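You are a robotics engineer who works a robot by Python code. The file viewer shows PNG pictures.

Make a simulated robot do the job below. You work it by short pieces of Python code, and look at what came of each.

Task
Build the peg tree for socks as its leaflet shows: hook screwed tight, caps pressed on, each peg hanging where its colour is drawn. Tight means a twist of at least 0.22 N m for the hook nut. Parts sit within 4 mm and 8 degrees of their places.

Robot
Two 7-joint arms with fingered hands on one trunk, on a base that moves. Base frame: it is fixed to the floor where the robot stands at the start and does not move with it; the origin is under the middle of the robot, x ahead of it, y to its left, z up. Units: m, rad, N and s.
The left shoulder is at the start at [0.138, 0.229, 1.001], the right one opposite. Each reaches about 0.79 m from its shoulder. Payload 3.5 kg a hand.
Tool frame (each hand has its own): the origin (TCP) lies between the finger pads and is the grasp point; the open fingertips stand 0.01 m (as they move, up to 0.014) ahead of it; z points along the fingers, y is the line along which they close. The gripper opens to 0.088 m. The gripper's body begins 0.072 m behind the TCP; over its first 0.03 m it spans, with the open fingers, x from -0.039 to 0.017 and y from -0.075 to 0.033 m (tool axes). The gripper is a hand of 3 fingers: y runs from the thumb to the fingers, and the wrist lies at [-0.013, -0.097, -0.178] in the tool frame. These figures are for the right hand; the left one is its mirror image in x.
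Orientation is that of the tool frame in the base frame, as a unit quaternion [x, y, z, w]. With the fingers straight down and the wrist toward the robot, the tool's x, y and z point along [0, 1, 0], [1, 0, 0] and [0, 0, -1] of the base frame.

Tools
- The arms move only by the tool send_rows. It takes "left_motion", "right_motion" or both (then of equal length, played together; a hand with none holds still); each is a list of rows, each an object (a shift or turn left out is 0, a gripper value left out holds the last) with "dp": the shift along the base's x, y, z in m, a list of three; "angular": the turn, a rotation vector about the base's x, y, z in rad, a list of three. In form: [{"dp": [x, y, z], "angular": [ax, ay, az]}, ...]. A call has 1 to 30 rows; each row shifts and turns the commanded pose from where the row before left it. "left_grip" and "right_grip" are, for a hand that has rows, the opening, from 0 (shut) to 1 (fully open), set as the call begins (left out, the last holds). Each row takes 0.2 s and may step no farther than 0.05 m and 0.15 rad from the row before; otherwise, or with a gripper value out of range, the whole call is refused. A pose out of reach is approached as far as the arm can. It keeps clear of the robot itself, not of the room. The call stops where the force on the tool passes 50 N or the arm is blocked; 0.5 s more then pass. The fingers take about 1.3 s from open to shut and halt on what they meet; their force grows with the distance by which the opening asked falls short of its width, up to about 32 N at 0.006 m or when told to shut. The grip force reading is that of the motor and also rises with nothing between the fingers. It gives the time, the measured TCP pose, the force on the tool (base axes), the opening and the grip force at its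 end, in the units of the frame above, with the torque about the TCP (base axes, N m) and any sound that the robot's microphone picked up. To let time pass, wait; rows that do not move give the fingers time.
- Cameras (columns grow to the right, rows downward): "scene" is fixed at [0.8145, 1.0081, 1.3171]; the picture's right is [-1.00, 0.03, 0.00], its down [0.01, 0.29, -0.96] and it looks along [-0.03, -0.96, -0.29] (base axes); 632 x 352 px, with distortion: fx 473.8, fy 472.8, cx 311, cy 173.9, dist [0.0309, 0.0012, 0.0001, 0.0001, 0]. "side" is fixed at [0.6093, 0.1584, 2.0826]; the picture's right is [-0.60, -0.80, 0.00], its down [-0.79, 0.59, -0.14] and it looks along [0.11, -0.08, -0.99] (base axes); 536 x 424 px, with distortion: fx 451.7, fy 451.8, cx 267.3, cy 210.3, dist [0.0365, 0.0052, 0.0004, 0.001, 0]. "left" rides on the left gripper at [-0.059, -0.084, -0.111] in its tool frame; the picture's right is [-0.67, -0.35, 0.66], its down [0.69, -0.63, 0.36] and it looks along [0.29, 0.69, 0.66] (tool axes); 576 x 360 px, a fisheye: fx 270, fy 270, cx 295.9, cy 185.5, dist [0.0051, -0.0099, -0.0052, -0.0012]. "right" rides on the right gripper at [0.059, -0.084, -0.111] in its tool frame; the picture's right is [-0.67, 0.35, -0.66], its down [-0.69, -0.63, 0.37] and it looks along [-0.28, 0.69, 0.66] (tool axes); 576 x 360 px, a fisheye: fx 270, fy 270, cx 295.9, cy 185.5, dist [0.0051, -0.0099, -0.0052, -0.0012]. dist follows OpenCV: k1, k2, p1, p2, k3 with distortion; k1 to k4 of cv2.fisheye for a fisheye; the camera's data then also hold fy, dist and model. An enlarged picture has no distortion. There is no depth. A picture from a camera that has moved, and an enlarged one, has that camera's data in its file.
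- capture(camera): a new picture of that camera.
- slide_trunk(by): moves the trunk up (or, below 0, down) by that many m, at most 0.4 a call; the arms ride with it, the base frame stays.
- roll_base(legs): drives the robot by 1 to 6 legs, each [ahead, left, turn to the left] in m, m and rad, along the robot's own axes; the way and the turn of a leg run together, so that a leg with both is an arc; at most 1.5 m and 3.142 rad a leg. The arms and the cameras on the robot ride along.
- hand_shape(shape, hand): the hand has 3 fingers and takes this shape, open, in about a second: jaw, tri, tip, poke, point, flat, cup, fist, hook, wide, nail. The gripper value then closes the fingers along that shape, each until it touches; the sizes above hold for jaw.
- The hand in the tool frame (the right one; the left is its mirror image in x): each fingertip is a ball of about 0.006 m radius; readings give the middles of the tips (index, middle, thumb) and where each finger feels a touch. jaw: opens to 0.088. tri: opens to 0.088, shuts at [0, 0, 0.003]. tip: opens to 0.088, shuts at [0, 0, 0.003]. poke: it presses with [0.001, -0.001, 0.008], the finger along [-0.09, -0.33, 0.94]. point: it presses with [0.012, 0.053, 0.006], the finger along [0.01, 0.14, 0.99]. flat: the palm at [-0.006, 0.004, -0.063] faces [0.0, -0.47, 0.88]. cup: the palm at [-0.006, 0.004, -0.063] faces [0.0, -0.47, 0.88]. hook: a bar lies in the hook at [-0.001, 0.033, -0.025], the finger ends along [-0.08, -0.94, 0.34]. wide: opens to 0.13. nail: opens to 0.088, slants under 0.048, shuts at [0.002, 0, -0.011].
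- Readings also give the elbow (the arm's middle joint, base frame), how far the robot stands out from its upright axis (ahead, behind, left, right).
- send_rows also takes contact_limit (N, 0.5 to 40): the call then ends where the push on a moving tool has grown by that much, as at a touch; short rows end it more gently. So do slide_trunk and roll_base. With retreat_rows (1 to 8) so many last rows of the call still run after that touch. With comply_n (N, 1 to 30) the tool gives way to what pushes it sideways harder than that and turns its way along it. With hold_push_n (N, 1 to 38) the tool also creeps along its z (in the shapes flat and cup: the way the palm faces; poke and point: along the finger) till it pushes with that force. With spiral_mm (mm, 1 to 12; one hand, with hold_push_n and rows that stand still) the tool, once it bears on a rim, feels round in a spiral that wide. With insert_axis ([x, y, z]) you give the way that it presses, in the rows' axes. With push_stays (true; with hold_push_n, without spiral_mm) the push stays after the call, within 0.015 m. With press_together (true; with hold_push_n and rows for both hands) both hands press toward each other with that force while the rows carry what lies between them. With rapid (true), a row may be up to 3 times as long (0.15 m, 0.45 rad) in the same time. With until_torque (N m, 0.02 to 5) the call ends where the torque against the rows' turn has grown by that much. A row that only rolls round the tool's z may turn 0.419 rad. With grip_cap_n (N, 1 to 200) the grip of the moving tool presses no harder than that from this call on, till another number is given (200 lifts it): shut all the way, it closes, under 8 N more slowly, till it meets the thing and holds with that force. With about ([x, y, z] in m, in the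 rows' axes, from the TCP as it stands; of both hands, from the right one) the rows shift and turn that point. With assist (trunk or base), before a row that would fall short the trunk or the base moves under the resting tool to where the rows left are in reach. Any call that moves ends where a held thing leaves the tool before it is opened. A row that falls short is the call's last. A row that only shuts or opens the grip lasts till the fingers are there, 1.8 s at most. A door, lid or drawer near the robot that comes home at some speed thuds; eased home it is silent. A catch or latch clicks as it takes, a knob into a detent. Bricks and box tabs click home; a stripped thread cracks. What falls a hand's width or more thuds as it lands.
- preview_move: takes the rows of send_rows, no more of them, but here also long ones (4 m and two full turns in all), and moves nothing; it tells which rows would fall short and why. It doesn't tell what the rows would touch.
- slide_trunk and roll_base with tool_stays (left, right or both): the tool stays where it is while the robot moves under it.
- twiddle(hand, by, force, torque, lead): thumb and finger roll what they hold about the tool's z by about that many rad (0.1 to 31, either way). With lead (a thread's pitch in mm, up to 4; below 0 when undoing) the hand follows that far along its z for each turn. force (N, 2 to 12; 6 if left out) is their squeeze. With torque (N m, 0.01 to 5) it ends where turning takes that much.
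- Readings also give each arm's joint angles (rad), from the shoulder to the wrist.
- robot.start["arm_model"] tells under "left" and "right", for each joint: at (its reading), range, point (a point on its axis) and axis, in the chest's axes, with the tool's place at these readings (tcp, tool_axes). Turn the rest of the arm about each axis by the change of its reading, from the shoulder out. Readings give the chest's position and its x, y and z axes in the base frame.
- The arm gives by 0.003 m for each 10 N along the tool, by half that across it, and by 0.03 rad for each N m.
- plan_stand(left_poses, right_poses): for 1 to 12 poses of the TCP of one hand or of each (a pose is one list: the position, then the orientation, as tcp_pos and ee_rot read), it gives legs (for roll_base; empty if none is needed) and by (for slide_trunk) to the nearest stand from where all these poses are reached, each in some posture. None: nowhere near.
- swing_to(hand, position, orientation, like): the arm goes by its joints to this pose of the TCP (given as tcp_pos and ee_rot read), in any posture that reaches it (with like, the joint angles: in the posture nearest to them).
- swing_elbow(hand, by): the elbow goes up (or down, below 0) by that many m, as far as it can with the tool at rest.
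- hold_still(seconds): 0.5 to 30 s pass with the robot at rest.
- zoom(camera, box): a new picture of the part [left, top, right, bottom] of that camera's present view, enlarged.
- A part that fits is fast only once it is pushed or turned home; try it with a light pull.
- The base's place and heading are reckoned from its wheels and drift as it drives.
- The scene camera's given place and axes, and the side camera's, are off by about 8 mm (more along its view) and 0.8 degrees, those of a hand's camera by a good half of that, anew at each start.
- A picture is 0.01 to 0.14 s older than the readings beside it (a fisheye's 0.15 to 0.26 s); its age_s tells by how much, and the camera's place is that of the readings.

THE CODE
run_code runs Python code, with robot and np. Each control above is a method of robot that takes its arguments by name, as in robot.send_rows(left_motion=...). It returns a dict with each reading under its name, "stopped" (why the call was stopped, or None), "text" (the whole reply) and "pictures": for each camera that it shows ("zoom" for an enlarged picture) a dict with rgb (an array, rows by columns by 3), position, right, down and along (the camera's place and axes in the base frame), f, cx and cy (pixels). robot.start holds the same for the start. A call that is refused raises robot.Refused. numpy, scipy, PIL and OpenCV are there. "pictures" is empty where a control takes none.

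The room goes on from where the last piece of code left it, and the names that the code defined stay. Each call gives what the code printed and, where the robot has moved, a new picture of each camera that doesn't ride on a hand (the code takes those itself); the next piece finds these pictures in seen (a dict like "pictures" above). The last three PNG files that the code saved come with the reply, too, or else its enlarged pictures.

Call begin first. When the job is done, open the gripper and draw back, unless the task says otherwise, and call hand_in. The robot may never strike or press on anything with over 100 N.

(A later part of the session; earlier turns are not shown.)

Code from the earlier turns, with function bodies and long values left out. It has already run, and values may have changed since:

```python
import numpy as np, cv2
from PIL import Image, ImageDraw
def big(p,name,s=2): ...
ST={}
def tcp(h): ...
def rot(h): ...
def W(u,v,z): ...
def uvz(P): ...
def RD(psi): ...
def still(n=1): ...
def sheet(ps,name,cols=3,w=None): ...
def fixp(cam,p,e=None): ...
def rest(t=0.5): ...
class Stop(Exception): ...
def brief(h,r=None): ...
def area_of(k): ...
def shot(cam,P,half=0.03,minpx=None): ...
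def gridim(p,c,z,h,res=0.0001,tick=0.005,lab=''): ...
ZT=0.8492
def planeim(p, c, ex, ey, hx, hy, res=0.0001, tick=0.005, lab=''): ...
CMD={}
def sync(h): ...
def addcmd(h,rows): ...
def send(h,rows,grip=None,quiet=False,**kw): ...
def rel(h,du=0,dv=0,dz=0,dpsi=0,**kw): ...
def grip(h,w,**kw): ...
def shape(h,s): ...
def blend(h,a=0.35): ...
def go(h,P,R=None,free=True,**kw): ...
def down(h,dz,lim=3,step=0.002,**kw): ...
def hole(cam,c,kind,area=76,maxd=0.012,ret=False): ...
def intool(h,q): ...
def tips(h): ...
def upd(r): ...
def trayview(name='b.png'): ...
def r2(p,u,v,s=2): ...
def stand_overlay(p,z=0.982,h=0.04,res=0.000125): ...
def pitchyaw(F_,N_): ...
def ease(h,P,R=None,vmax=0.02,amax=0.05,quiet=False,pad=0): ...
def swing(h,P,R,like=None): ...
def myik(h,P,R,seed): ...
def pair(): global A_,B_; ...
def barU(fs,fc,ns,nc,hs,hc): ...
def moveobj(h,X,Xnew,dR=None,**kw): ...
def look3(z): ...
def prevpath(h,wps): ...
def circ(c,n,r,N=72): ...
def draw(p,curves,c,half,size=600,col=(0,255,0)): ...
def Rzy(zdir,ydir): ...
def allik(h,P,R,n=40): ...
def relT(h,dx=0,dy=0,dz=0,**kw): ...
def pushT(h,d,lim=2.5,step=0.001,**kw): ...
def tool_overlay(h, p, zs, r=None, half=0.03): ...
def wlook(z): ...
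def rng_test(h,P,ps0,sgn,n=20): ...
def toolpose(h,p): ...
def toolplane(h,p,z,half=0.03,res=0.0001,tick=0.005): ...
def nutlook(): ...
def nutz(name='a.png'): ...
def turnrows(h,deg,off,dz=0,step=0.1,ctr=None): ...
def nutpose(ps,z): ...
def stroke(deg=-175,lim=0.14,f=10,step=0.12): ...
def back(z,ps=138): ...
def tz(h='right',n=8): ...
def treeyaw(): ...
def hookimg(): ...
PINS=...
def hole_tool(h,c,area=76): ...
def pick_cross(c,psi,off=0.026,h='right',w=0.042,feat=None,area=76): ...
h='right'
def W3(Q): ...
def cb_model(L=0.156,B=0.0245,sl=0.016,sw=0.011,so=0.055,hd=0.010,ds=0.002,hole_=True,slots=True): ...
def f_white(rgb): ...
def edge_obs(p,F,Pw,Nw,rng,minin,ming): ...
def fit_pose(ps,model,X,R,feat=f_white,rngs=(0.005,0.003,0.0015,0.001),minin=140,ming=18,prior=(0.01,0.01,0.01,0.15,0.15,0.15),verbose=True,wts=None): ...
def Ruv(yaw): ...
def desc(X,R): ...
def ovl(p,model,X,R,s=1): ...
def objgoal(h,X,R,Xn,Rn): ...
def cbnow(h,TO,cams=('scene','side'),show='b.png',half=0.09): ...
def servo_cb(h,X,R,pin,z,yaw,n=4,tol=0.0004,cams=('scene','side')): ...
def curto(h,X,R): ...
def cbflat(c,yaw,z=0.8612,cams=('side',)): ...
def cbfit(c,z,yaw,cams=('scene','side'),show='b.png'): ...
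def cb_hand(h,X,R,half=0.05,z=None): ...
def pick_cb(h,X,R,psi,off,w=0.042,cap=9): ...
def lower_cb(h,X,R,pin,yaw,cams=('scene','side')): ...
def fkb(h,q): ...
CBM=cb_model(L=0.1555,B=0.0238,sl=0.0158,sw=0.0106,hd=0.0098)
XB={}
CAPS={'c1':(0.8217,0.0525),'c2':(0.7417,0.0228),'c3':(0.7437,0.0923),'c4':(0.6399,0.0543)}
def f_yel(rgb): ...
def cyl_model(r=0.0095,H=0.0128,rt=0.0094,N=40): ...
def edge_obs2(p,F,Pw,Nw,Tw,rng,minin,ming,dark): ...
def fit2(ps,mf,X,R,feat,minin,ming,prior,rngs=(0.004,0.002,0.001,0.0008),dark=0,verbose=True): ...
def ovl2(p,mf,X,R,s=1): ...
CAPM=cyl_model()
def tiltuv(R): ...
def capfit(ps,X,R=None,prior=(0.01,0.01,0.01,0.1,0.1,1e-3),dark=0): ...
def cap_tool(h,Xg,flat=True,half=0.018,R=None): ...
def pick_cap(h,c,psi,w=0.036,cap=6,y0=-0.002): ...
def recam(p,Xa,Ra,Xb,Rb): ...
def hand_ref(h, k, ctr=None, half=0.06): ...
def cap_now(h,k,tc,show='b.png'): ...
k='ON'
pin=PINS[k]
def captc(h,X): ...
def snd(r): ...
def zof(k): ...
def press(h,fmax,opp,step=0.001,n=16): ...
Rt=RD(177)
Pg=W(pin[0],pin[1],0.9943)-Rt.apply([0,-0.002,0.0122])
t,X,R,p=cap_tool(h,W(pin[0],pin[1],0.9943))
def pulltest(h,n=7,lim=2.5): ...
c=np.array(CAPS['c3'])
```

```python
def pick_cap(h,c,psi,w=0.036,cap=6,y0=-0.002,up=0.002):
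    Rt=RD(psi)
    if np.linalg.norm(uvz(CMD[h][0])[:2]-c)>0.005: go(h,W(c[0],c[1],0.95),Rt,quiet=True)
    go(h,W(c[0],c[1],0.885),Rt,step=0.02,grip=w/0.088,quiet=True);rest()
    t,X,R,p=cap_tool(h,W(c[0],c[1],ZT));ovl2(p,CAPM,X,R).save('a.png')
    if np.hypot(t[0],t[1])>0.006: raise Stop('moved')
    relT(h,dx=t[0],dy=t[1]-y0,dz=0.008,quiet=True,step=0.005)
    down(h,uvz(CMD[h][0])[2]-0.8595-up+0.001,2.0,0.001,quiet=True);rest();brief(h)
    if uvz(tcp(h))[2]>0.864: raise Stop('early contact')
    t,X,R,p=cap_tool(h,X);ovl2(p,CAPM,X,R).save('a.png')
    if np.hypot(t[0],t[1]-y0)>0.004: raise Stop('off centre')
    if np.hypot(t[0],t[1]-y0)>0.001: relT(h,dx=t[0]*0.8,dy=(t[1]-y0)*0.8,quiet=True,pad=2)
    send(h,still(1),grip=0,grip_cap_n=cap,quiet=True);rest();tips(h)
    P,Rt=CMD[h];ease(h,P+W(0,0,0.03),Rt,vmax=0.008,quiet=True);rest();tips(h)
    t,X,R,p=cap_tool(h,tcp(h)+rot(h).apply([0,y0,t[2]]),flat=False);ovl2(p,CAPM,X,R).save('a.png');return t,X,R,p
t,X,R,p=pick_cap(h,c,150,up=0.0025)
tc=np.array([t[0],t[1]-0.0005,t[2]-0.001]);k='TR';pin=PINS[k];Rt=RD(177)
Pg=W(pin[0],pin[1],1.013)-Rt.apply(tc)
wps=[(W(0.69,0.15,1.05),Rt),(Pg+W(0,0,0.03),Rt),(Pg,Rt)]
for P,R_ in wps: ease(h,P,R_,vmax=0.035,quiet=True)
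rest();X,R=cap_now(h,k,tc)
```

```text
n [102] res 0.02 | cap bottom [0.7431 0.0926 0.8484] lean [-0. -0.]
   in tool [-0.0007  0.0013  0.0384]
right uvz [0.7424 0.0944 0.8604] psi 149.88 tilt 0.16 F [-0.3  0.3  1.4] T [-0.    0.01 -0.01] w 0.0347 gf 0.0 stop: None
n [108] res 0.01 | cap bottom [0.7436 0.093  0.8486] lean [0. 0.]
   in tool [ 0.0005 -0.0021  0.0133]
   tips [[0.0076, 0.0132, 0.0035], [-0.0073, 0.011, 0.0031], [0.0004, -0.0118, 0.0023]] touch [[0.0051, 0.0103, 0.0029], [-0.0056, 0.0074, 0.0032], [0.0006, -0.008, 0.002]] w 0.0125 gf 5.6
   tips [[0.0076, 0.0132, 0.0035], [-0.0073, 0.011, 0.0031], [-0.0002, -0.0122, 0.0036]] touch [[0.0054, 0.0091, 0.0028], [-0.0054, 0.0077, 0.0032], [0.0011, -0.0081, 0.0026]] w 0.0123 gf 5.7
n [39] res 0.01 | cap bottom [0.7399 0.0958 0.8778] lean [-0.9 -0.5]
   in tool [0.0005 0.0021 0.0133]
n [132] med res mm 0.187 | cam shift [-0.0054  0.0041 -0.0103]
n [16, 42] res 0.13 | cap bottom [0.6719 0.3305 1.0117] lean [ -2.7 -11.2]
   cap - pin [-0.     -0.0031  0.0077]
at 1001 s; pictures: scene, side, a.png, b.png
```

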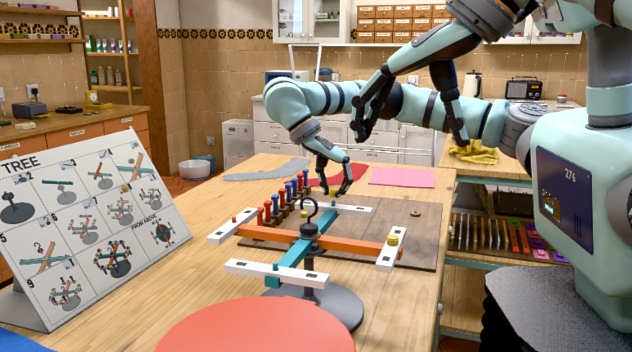

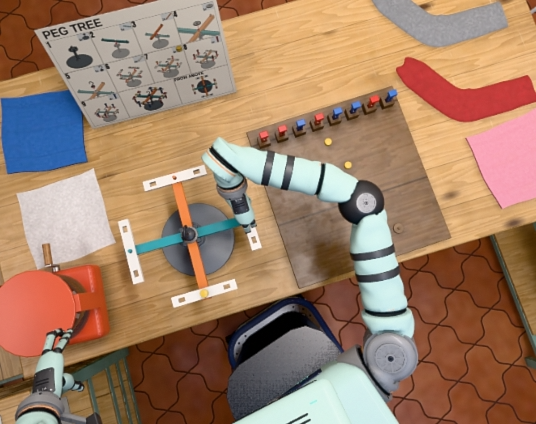

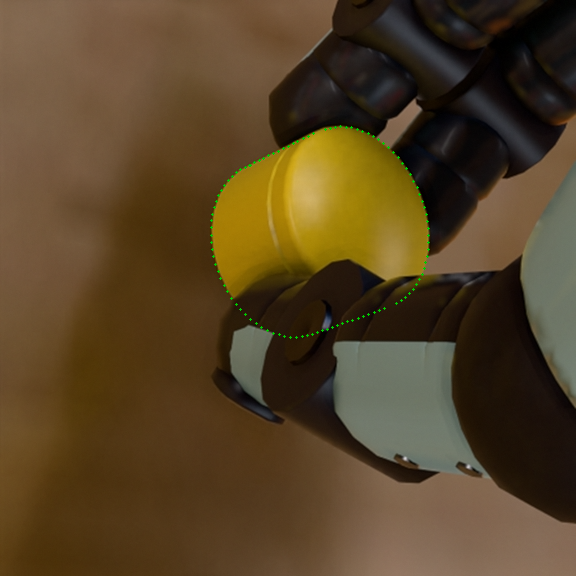

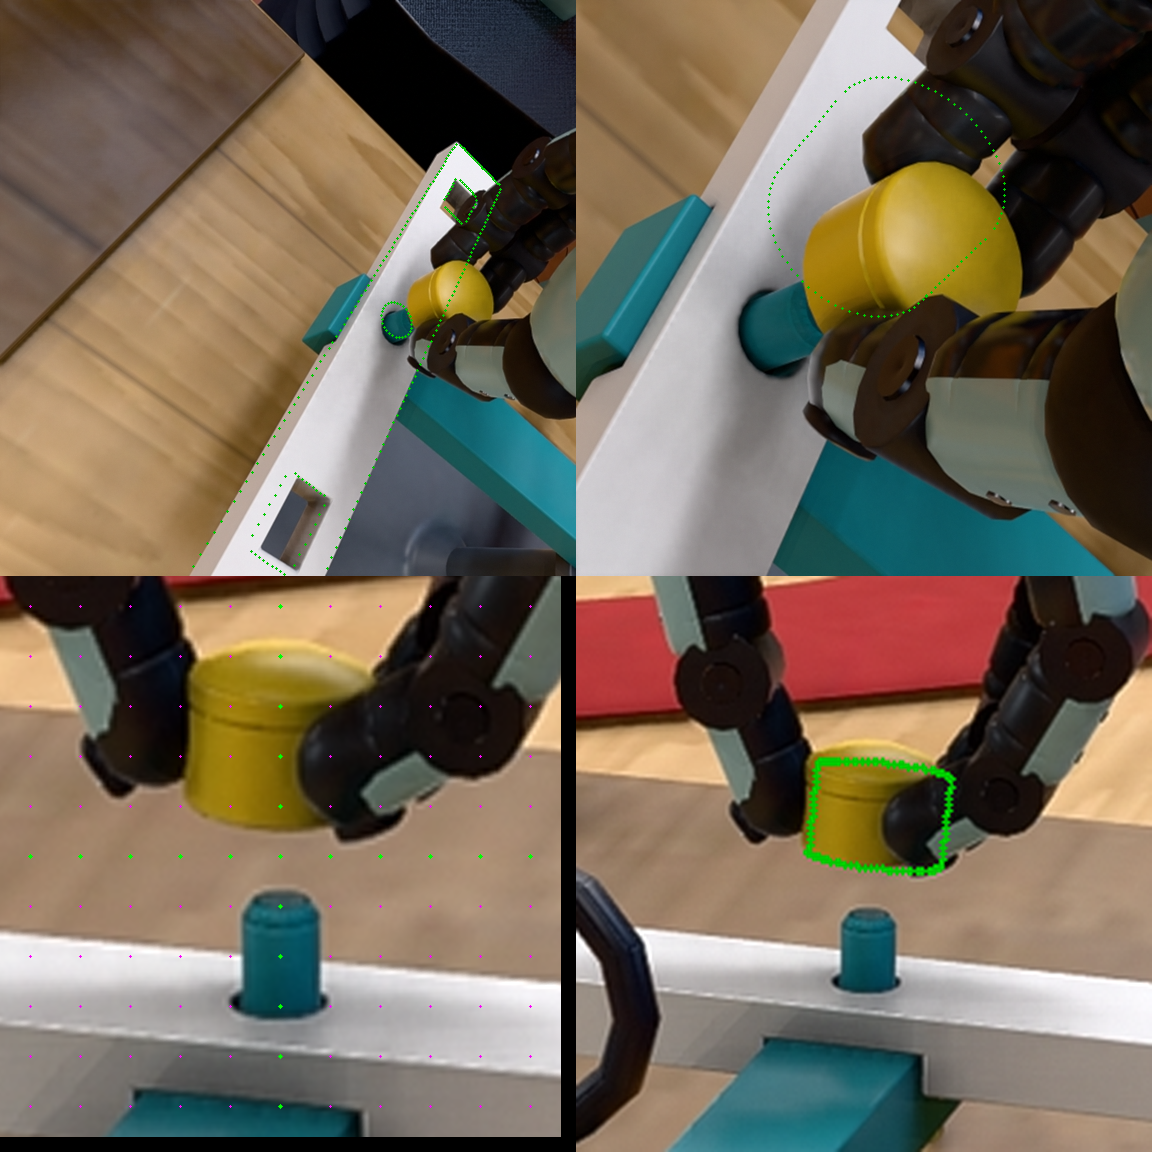

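```python
CBF=lambda p,X,R:(CBM[0],CBM[1],np.cross([0,0,1],CBM[1]))
def hand_ref(h,k,ctr=None,half=0.06):
    Xb,Rb=XB[k];p=shot(h,(Xb if ctr is None else ctr),half)
    Xa,Ra=fit2([p],CBF,Xb,Rb,f_white,110,12,(0.003,0.003,0.001,0.002,0.002,0.01),rngs=(0.003,0.002,0.001,0.0008));print('cam shift',np.round(uvz(Xb-Xa),4))
    return p,(Xa,Ra,Xb,Rb)
def cap_now(h,k,tc,show='b.png'):
    P,Rt=CMD[h];Xg=P+Rt.apply(tc)
    p0,corr=hand_ref(h,k,ctr=XB[k][0])
    pr=recam(shot(h,Xg,0.022),*corr);psc=shot('scene',Xg,0.02)
    X,R=capfit([pr,psc],Xg,prior=(0.005,0.005,0.005,0.02,0.02,1e-3),dark=45)
    print('   cap - pin',np.round(uvz(X)-PINS[k],4))
    if show:
        d=uvz(psc['position'])-PINS[k];d[2]=0;d/=np.linalg.norm(d)
        sheet([ovl(p0,CBM,*corr[:2]),ovl2(pr,CAPM,X,R),planeim(psc,PINS[k]+[0,0,0.005],[-d[1],d[0],0],[0,0,1],0.028,0.028,res=0.0001,tick=0.005),ovl2(psc,CAPM,X,R,1).crop((216,76,416,276)).resize((576,576),Image.LANCZOS)],show,cols=2)
    return X,R
X,R=cap_now(h,k,tc)
```

```text
n [198] res 0.09 | cam shift [-0.0011 -0.0015  0.0001]
n [40, 38] res 0.14 | cap bottom [0.6724 0.3333 1.014 ] lean [-1.2 -3.8]
   cap - pin [ 0.0005 -0.0003  0.01  ]
at 1001 s; pictures: b.png
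```

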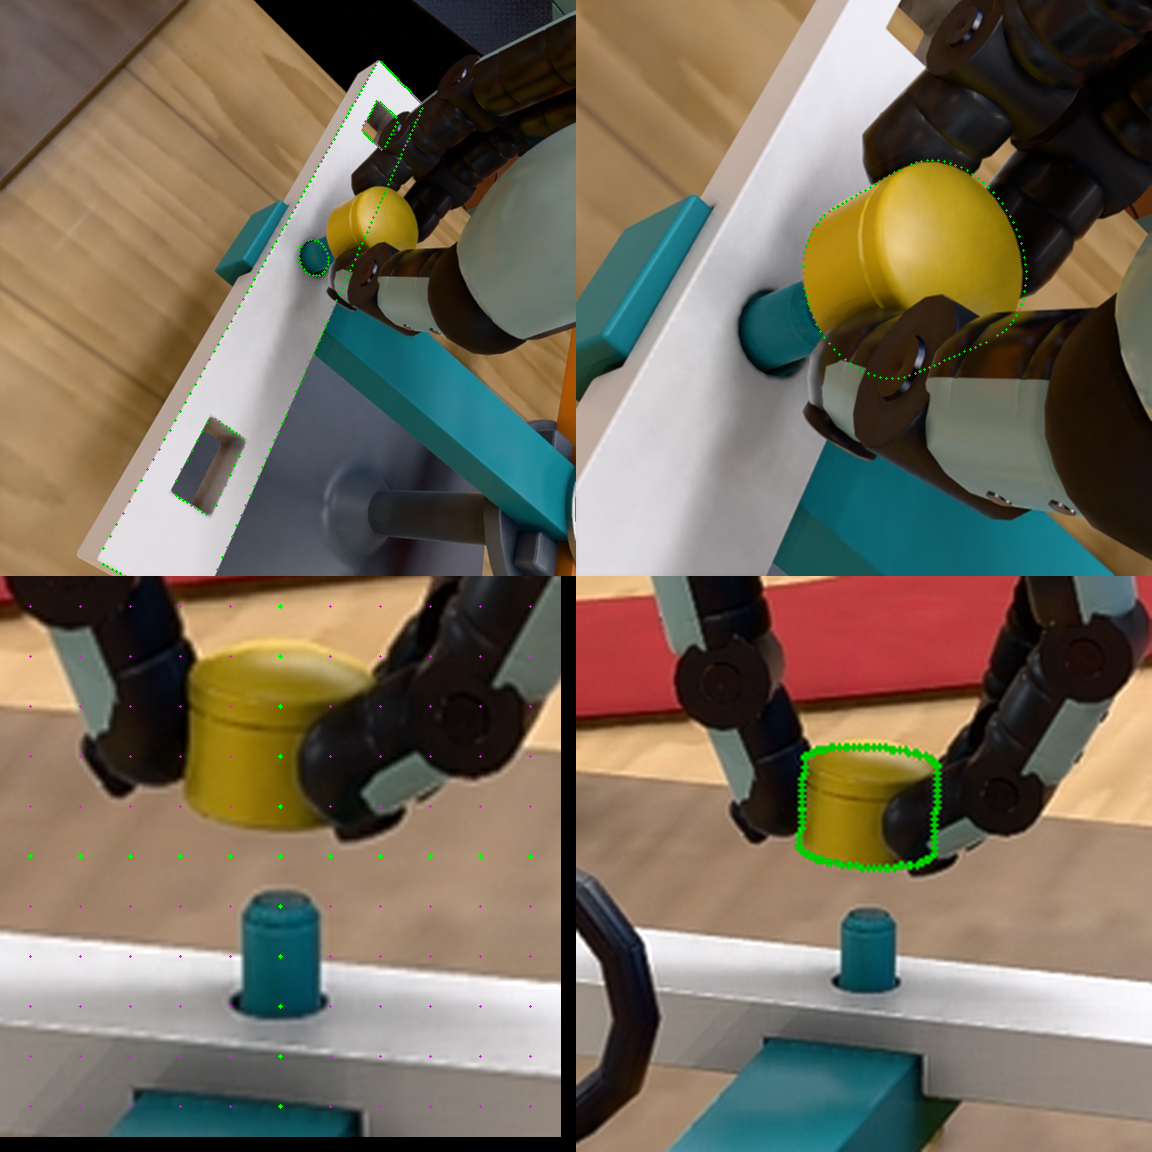

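```python
def feed_cap(h,k,X):
    pin=PINS[k];tc=captc(h,X);e=uvz(X)-pin
    go(h,CMD[h][0]+W(-e[0],-e[1],0.0025-e[2]),CMD[h][1],step=0.002,contact_limit=2.0,quiet=True);rest();X,R=cap_now(h,k,tc,show=None);e=uvz(X)-pin
    for i in range(2):
        if np.hypot(e[0],e[1])>0.0008:
            tc=captc(h,X);rel(h,du=-0.8*e[0],dv=-0.8*e[1],quiet=True,pad=2);rest();X,R=cap_now(h,k,tc,show=None);e=uvz(X)-pin
    if np.hypot(e[0],e[1])>0.0013: raise Stop('not centred')
    tc=captc(h,X)
    r=down(h,uvz(X)[2]-0.9935,2.5,0.001);rest();X,R=cap_now(h,k,tc)
    if uvz(X)[2]>0.997: raise Stop('cap not down')
    return X
X=feed_cap(h,k,X)
grip(h,0.034,quiet=True);rest();rel(h,dz=0.025,step=0.008,quiet=True)
send(h,still(1),grip=0,grip_cap_n=15,quiet=True);rest();tips(h)
big(shot('scene',W(*pin)+W(0,0,0.01),0.03),'c.png',1)
```

```text
n [181] res 0.09 | cam shift [-0.0007 -0.0001 -0.0003]
n [41, 20] res 0.09 | cap bottom [0.6707 0.3337 1.004 ] lean [-0.7 -1.1]
   cap - pin [-0.0012  0.0001  0.    ]
n [183] res 0.09 | cam shift [-0.0007 -0.0001 -0.0002]
n [43, 23] res 0.14 | cap bottom [0.6715 0.3332 1.0052] lean [-0.9 -2.2]
   cap - pin [-0.0004 -0.0004  0.0012]
right uvz [0.6754 0.3334 1.0152] psi 177.11 tilt 0.36 F [ 1.3 -0.   0.3] T [-0.01  0.02 -0.03] w 0.0104 gf 5.9 stop: stopped in row 5 (right hand): the force on the tool changed by as much as was asked; the commanded pose now lies on the row's line, as far along as the tool got
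   >> right_touch: [[0.0059, 0.009, 0.0025], [-0.0048, 0.0078, 0.0038], [0.0025, -0.0082, 0.0017]] | stopped in row 5 (right hand): the force on the tool changed by as much as was asked; the commanded pose now lies on the row's line, as far along as the tool got
n [183] res 0.09 | cam shift [-0.0006 -0.0018  0.0003]
n [37, 33] res 0.16 | cap bottom [0.6724 0.3321 1.0041] lean [-1.5 -2.7]
   cap - pin [ 0.0005 -0.0015  0.0001]
Traceback (most recent call last):
  File "code163", line 12, in <module>
    X=feed_cap(h,k,X)
  File "code163", line 10, in feed_cap
    if uvz(X)[2]>0.997: raise Stop('cap not down')
                        ^^^^^^^^^^^^^^^^^^^^^^^^^^
Stop: cap not down
at 1006 s; pictures: scene, side, b.png
```

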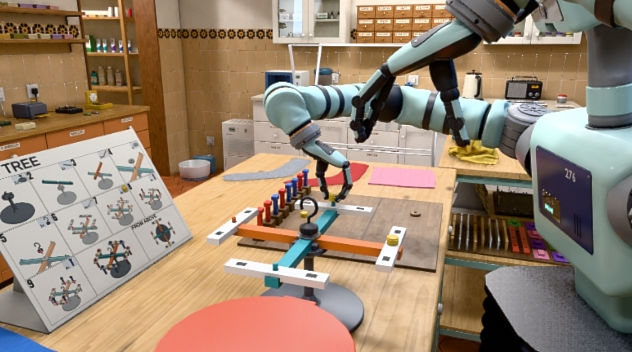

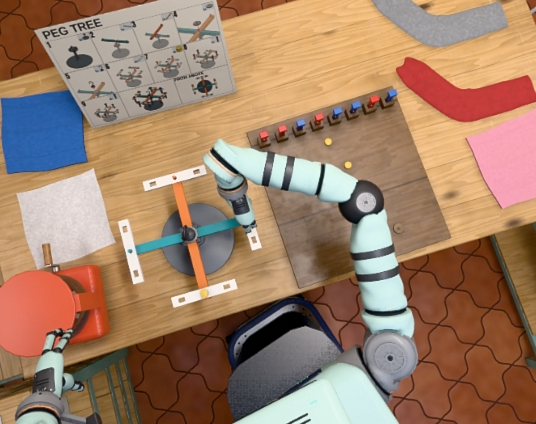

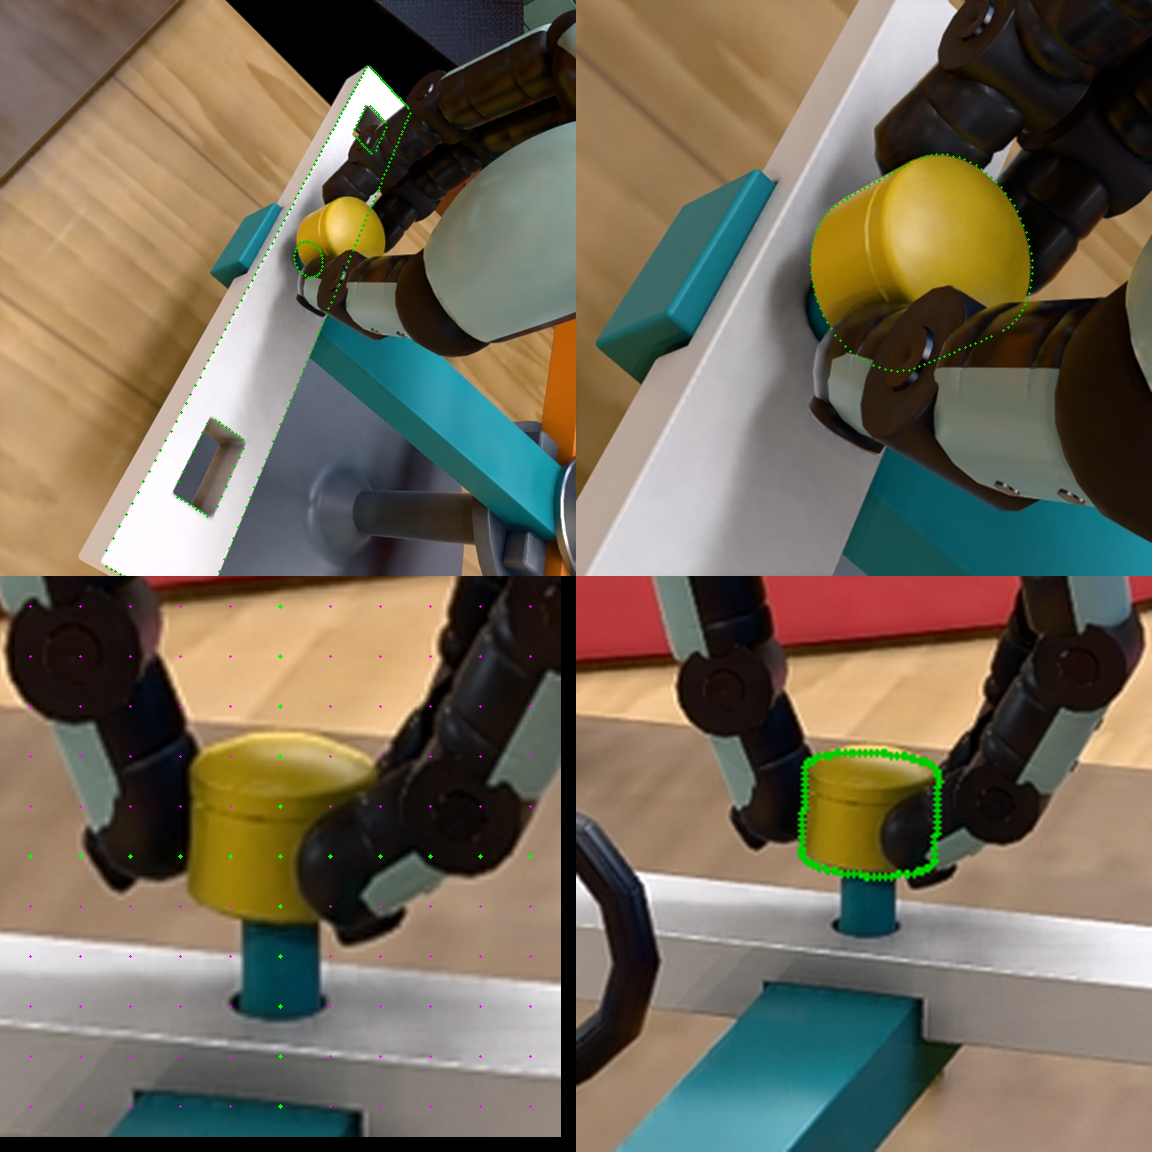

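```python
tc=captc(h,X)
rel(h,dz=0.002,quiet=True,pad=1);rel(h,du=-0.0002,dv=0.0013,quiet=True,pad=2);rest();X,R=cap_now(h,k,tc,show=None)
tc=captc(h,X)
r=down(h,uvz(X)[2]-0.9935,2.5,0.001);rest();X,R=cap_now(h,k,tc)
```

```text
n [190] res 0.09 | cam shift [ 0.     -0.0005 -0.0012]
n [16, 3] res 0.08 | cap bottom [0.6701 0.332  1.016 ] lean [-0.3 -0.3]
   cap - pin [-0.0018 -0.0016  0.012 ]
right uvz [0.6738 0.3352 1.0064] psi 176.95 tilt 0.16 F [-0.6 -0.3  0.6] T [-0.03 -0.03 -0.07] w 0.0101 gf 5.5 stop: stopped in row 14 (right hand): the force on the tool changed by as much as was asked; the commanded pose now lies on the row's line, as far along as the tool got
   >> right_touch: [[0.0058, 0.0092, 0.0027], [-0.0058, 0.0071, 0.0027], [0.0009, -0.0097, 0.002]] | stopped in row 14 (right hand): the force on the tool changed by as much as was asked; the commanded pose now lies on the row's line, as far along as the tool got
n [127] res 0.18 | cam shift [-0.0006  0.0006  0.0006]
n [13, 3] res 0.13 | cap bottom [0.672  0.3328 1.0087] lean [ 0.  -0.3]
   cap - pin [ 0.0001 -0.0008  0.0047]
at 1011 s; pictures: scene, side, b.png
```

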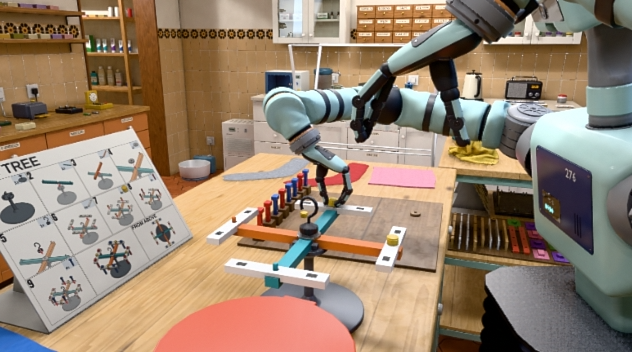

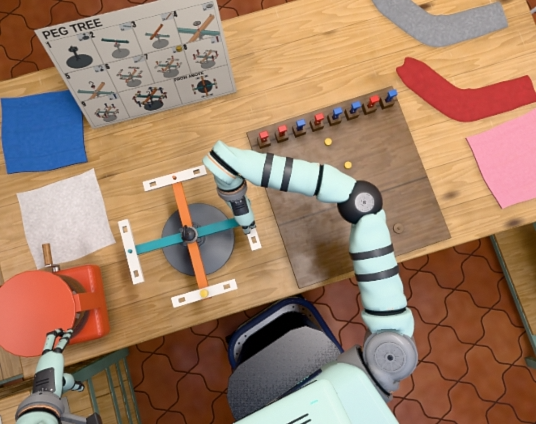

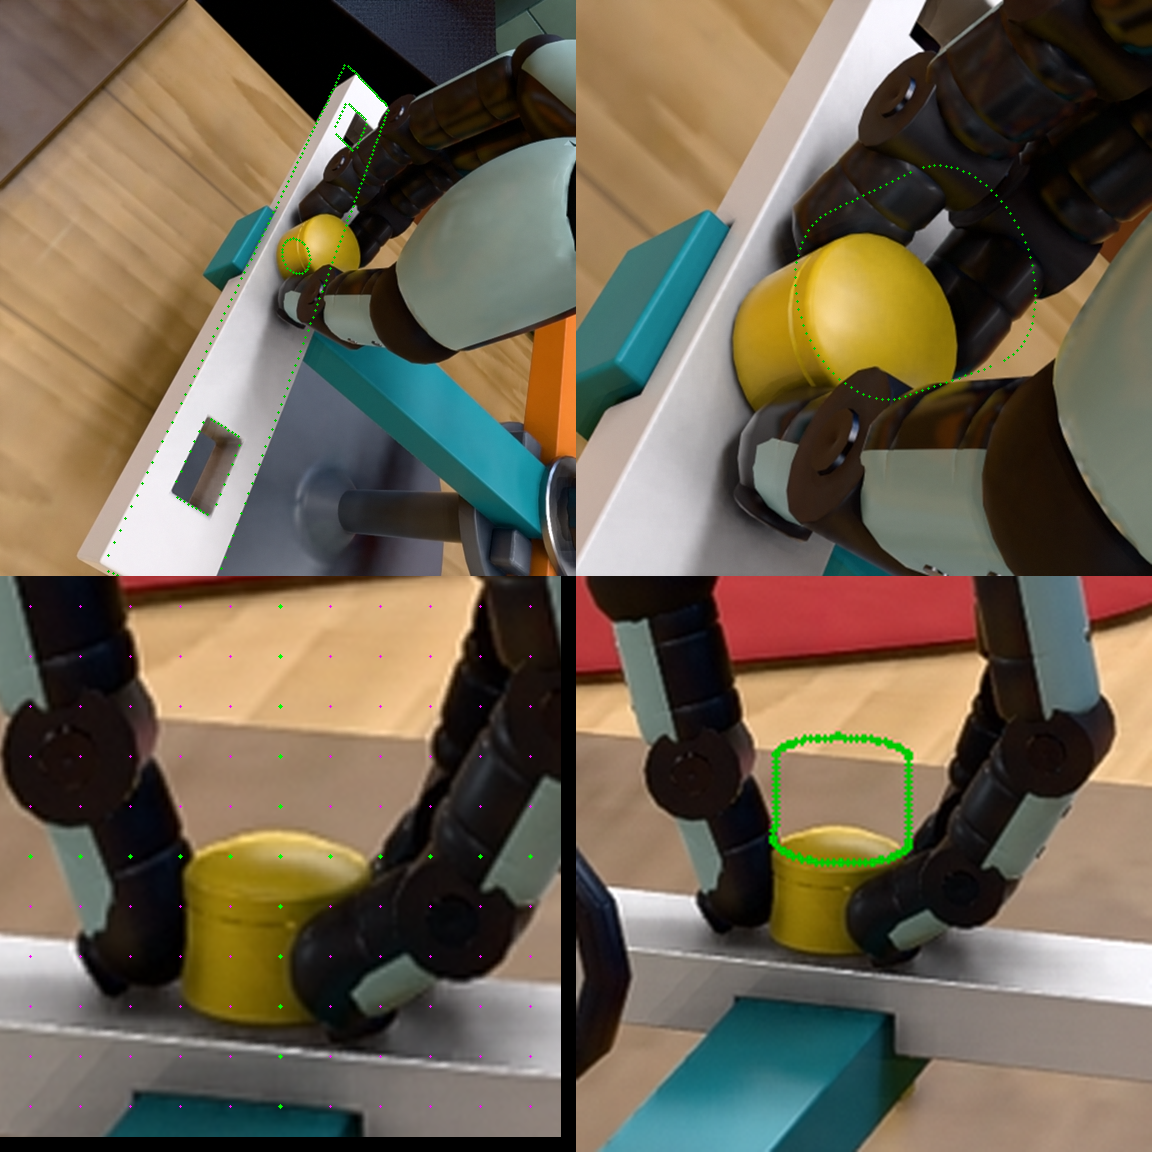

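```python
grip(h,0.034,quiet=True);rest();rel(h,dz=0.028,step=0.008,quiet=True)
send(h,still(1),grip=0,grip_cap_n=15,quiet=True);rest();tips(h)
big(shot('scene',W(*pin)+W(0,0,0.01),0.03),'c.png',2)
t,X,R,p=cap_tool(h,W(pin[0],pin[1],0.9943));ovl2(p,CAPM,X,R).save('a.png')
```

```text
tips [[0.0069, 0.0022, 0.0029], [-0.0076, -0.0001, 0.0019], [-0.0002, -0.0011, 0.0009]] touch None w 0.0 gf 15.0
n [81] res 0.00 | cap bottom [0.6716 0.3355 0.9927] lean [-0. -0.]
   in tool [0.0003 0.0021 0.0415]
at 1017 s; pictures: scene, side, c.png, a.png
```

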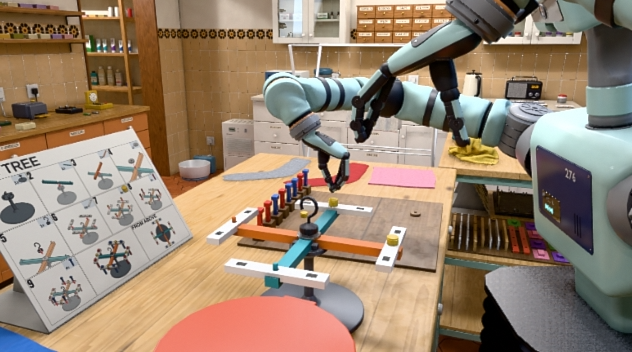

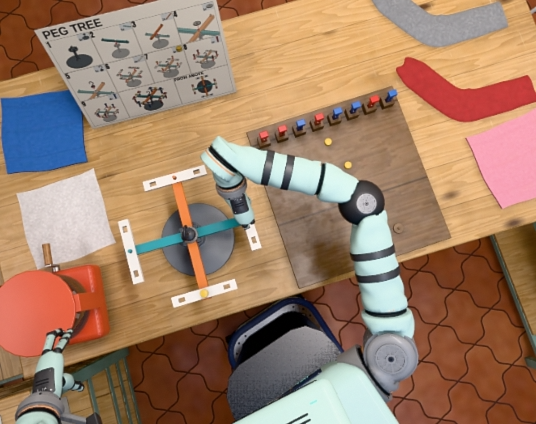

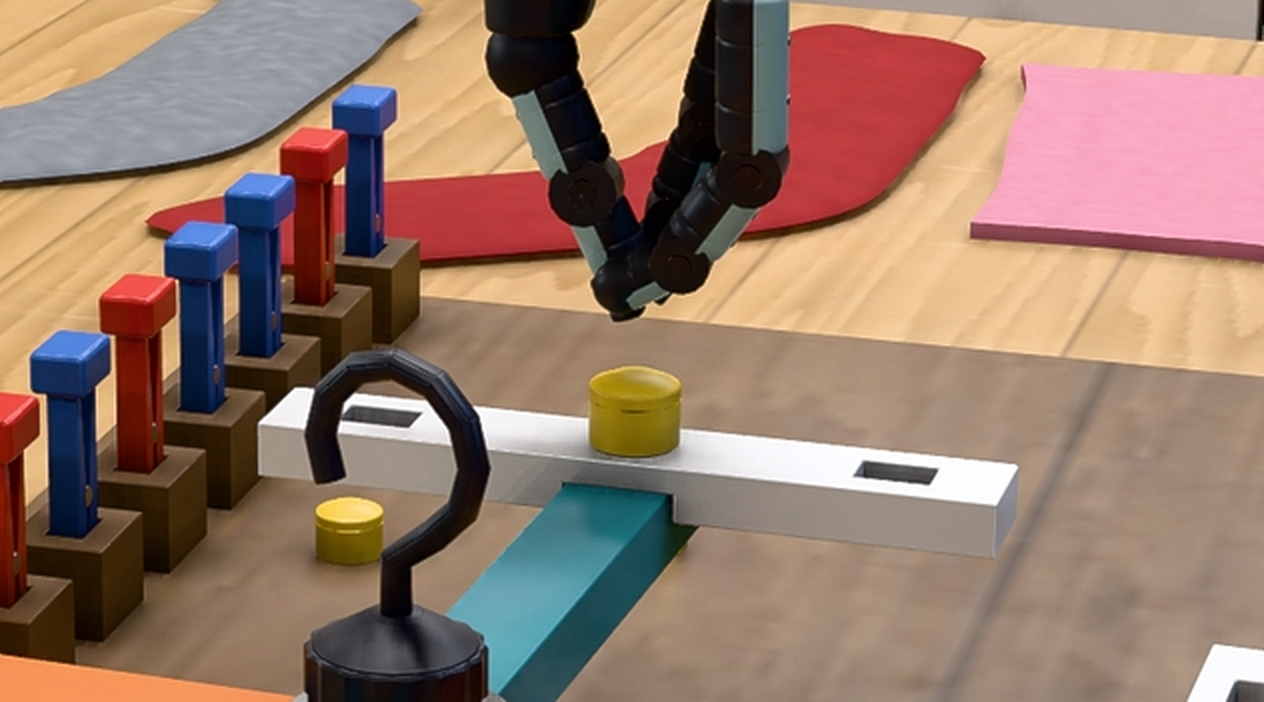

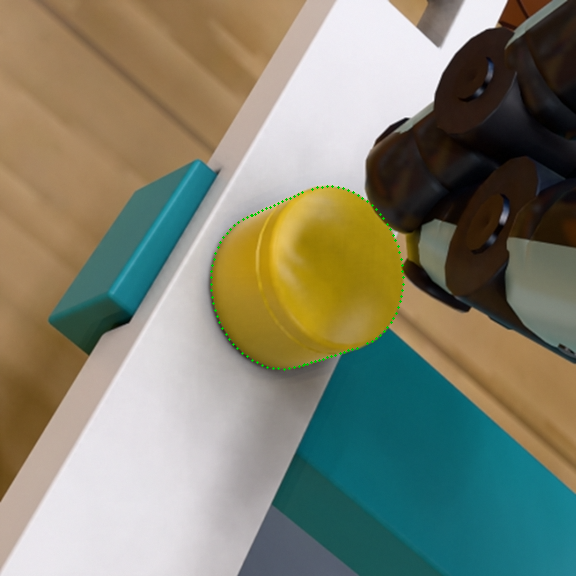

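```python
relT(h,dy=0.0005,dz=0.006,quiet=True,step=0.003)
r=down(h,0.016,2.0,0.001);rest()
press(h,13,'TL')
big(shot('scene',W(*pin)+W(0,0,0.01),0.03),'c.png',2)
```

```text
right uvz [0.6743 0.3359 1.0206] psi 176.95 tilt 0.23 F [-0.3 -1.1  0.8] T [-0.03 -0.02  0.02] w 0.0 gf 15.1 stop: stopped in row 11 (right hand): the force on the tool changed by as much as was asked; the commanded pose now lies on the row's line, as far along as the tool got
   >> stopped in row 11 (right hand): the force on the tool changed by as much as was asked; the commanded pose now lies on the row's line, as far along as the tool got
[0.6741 0.3362 1.0204] [-0.5 -1.5  3.2] far end dz 0.01 []
[0.6741 0.3362 1.0204] [-0.6 -1.7  3.4] far end dz 0.01 []
[0.6719 0.3353 1.0182] [ 0.3 -1.5  5.2] far end dz 0.05 []
[0.6717 0.3352 1.0181] [ 0.2 -0.5  7.8] far end dz 0.08 []
[0.6717 0.3352 1.018 ] [-0.2 -1.  10.5] far end dz 0.10 ['heard: snap']
at 1026 s; pictures: scene, side, c.png
```

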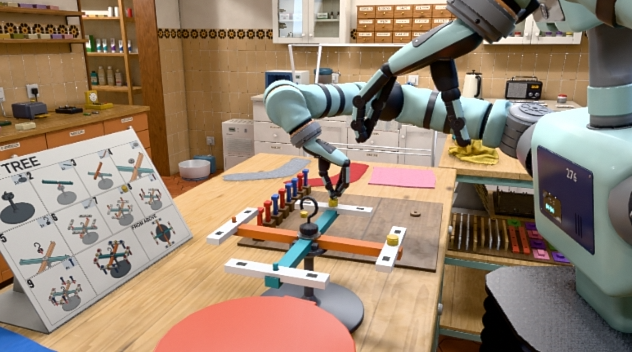

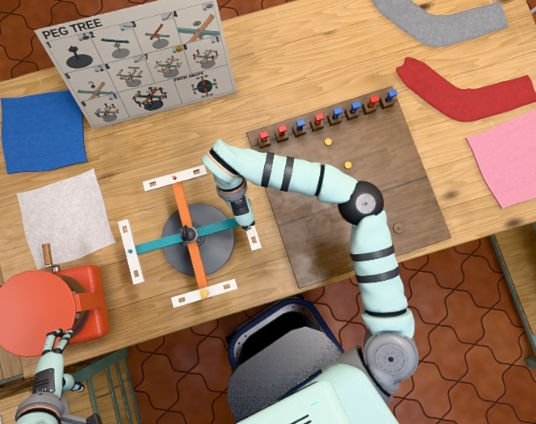

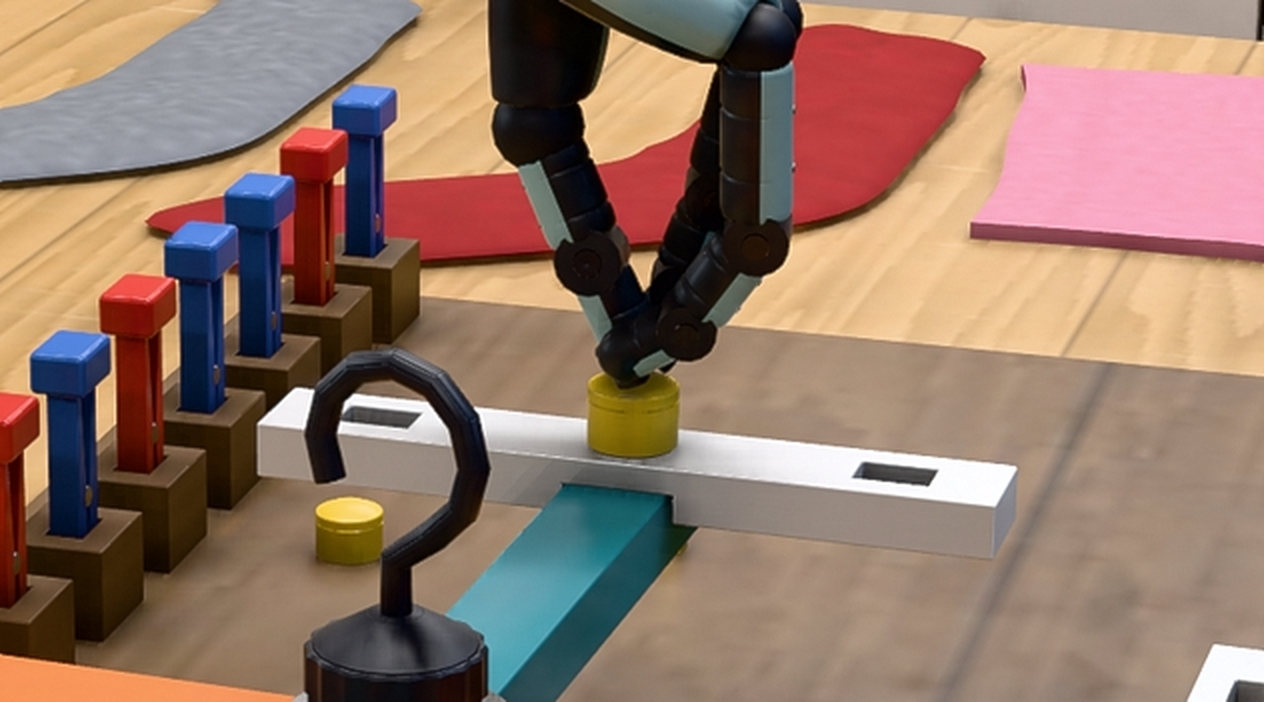

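```python
rel(h,dz=0.03,step=0.006,quiet=True);grip(h,0.036,quiet=True)
go(h,W(0.68,0.13,1.05),RD(150),quiet=True);rest()
print('TR',end=' ');XB['TR']=cbfit(PINS['TR'],0.994,-2,show=None)
print(np.round(ST['right_joint angles'],2))
c=CAPS['c2']
for ps_ in(20,50,87):
    print(ps_,str(prevpath(h,[(W(c[0],c[1],0.95),RD(100)),(W(c[0],c[1],0.857),RD(100)),(W(0.69,0.15,1.08),RD(ps_)),(W(0.686,0.622,1.1),RD(ps_)),(W(0.686,0.622,1.0),RD(ps_))]))[:250])
```

```text
TR n [233, 262] med res mm 0.086 | c [0.6721 0.3341 0.9945] yaw -1.18 pitch(+x up) -0.11 roll(+y up) -0.89
[ 1.65  1.46 -1.29  1.48 -1.65  2.4   0.38]
20 right hand would fall short: row 4, 5 (row 4: joint 5, 7 at its end (1 is at the shoulder); short by 0.404 m and 0.017 rad; another posture of the arm reaches the last pose; with assist the robot looks for a place from which the rows are in reach)
50 right hand would fall short: row 5 (row 5: joint 5, 7 at its end (1 is at the shoulder); short by 0.08 m and 0.017 rad; another posture of the arm reaches the last pose; with assist the robot looks for a place from which the rows are in reach)
87 every row is in reach
at 1031 s; pictures: scene, side, 2389_zoom.png, 2391_zoom.png
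```

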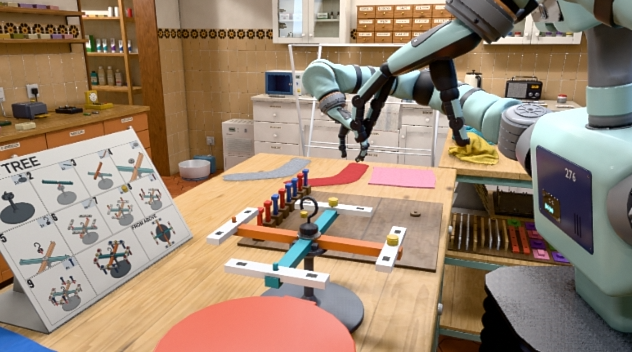

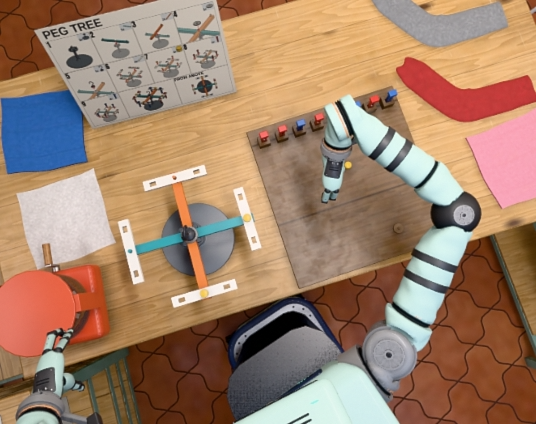

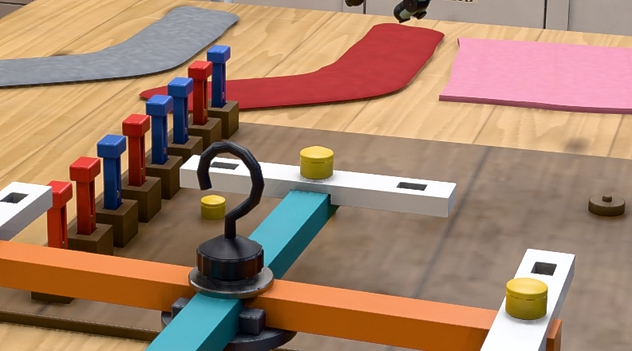

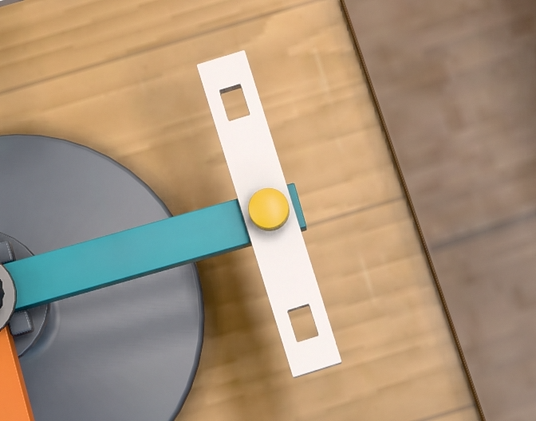

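```python
go(h,W(0.60,0.07,1.13),RD(150),quiet=True);rest();print(np.round(ST['right_joint angles'],2))
Ps,Rs=W(0.70,0.08,1.12),RD(30)
qb=myik(h,Ps,Rs,[1.2,1.55,-0.5,1.8,2.2,-1.8,0.7]);print(qb);qb=qb[0]
swing(h,Ps,Rs,like=[float(x) for x in qb]);rest();print(np.round(ST['right_joint angles'],2))
for nm,c,k_,pss in(('c2',CAPS['c2'],'TL',(20,35,50)),('c1',CAPS['c1'],'OF',(0,20))):
  pn=PINS[k_]
  for ps_ in pss:
    print(k_,ps_,str(prevpath(h,[(W(c[0],c[1],0.95),RD(20)),(W(c[0],c[1],0.857),RD(20)),(W(0.72,0.15,1.08),RD(ps_)),(W(pn[0],pn[1],1.1),RD(ps_)),(W(pn[0],pn[1],1.0),RD(ps_))]))[:250])
```

```text
[ 1.8   1.76 -1.29  1.68 -1.76  2.74  0.18]
(array([ 0.7882,  2.0316, -0.3361,  1.8928,  2.3489, -1.2445,  0.4594]), np.float64(3.814662514684765e-06), array([ 0.3793, -0.1238,  1.2472]))
right uvz [0.6991 0.0782 1.1201] psi 30.07 tilt 0.26 F [ 0.2 -0.  -0.5] T [ 0.02 -0.02  0.01] w 0.0341 gf 0.1 stop: None
   q [0.817, 2.07, -0.38, 1.906, 2.375, -1.213, 0.429] elbow [ 0.3732 -0.1186  1.2544]
[ 0.82  2.07 -0.38  1.9   2.37 -1.21  0.43]
TL 20 every row is in reach
TL 35 every row is in reach
TL 50 every row is in reach
OF 0 every row is in reach
OF 20 every row is in reach
at 1038 s; pictures: scene, side
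```

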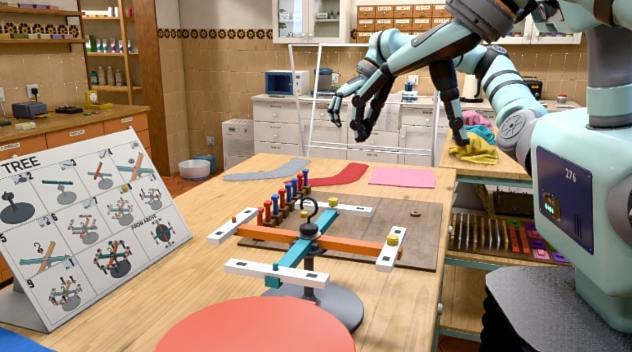

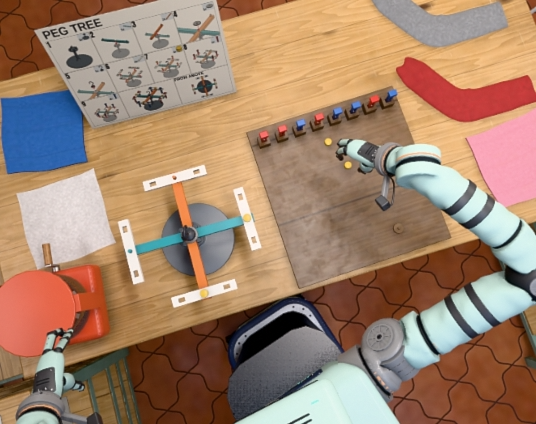

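```python
r=robot.swing_elbow(hand='right',by=-0.08);upd(r);print(np.round(ST['right_joint angles'],2))
def qe(h='right'): print('q',np.round(ST[h+'_joint angles'],2),'elbow',np.round(uvz(np.array(ST[h+'_elbow'])),3))
t,X,R,p=pick_cap(h,np.array(CAPS['c2']),30,up=0.003);qe()
tc=np.array([t[0],t[1]-0.0005,t[2]-0.001]);k='TL';pin=PINS[k];Rt=RD(30)
Pg=W(pin[0],pin[1],1.013)-Rt.apply(tc)
wps=[(W(0.72,0.15,1.09),Rt),(Pg*[1,1,0]+W(0,0,1.10),Rt),(Pg,Rt)]
o=prevpath(h,wps);print(o);assert 'every' in o
for P,R_ in wps: ease(h,P,R_,vmax=0.035,quiet=True);qe()
rest();X,R=cap_now(h,k,tc)
```

```text
[ 2.03  1.98 -1.5   1.95  2.26 -1.38  0.55]
n [95] res 0.09 | cap bottom [0.7422 0.0229 0.8484] lean [0. 0.]
   in tool [ 0.0003 -0.0007  0.038 ]
right uvz [0.7429 0.0253 0.8609] psi 30.07 tilt 0.26 F [-0.4 -0.1 -0.9] T [ 0.01  0.03 -0.02] w 0.0341 gf 0.0 stop: None
n [106] res 0.03 | cap bottom [0.7436 0.0228 0.8467] lean [0. 0.]
   in tool [-0.0008 -0.0008  0.0148]
   tips [[0.0089, 0.007, 0.0038], [-0.0075, 0.0107, 0.0035], [-0.0013, -0.0154, 0.003]] touch [[0.0057, 0.004, 0.0029], [-0.0057, 0.0071, 0.0034], [-0.0006, -0.01, 0.0017]] w 0.0077 gf 6.1
   tips [[0.0089, 0.007, 0.0038], [-0.0075, 0.0107, 0.0035], [0.0002, -0.0147, 0.0038]] touch [[0.006, 0.0055, 0.0032], [-0.005, 0.0063, 0.0037], [0.0009, -0.0105, 0.0014]] w 0.0087 gf 5.9
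n [32] res 0.02 | cap bottom [0.7436 0.021  0.8768] lean [0.9 2. ]
   in tool [-0.0017 -0.0004  0.0144]
q [ 1.54  1.86 -1.79  1.84  1.97 -0.51  0.02] elbow [ 0.427 -0.127  1.2  ]
every row is in reach
q [ 1.89  1.81 -1.41  2.01  2.07 -1.26  0.75] elbow [ 0.437 -0.109  1.227]
q [ 2.21  0.33 -1.48  1.07  1.93 -1.45  1.43] elbow [0.545 0.284 1.26 ]
q [ 2.12  0.32 -1.57  1.19  1.79 -1.32  1.53] elbow [0.557 0.28  1.23 ]
n [161] res 0.03 | cam shift [-0.0012 -0.0008 -0.0008]
n [23, 32] res 0.06 | cap bottom [0.6841 0.6208 1.014 ] lean [1.9 0.2]
   cap - pin [-0.0019 -0.0015  0.01  ]
at 1064 s; pictures: scene, side, a.png, b.png
```

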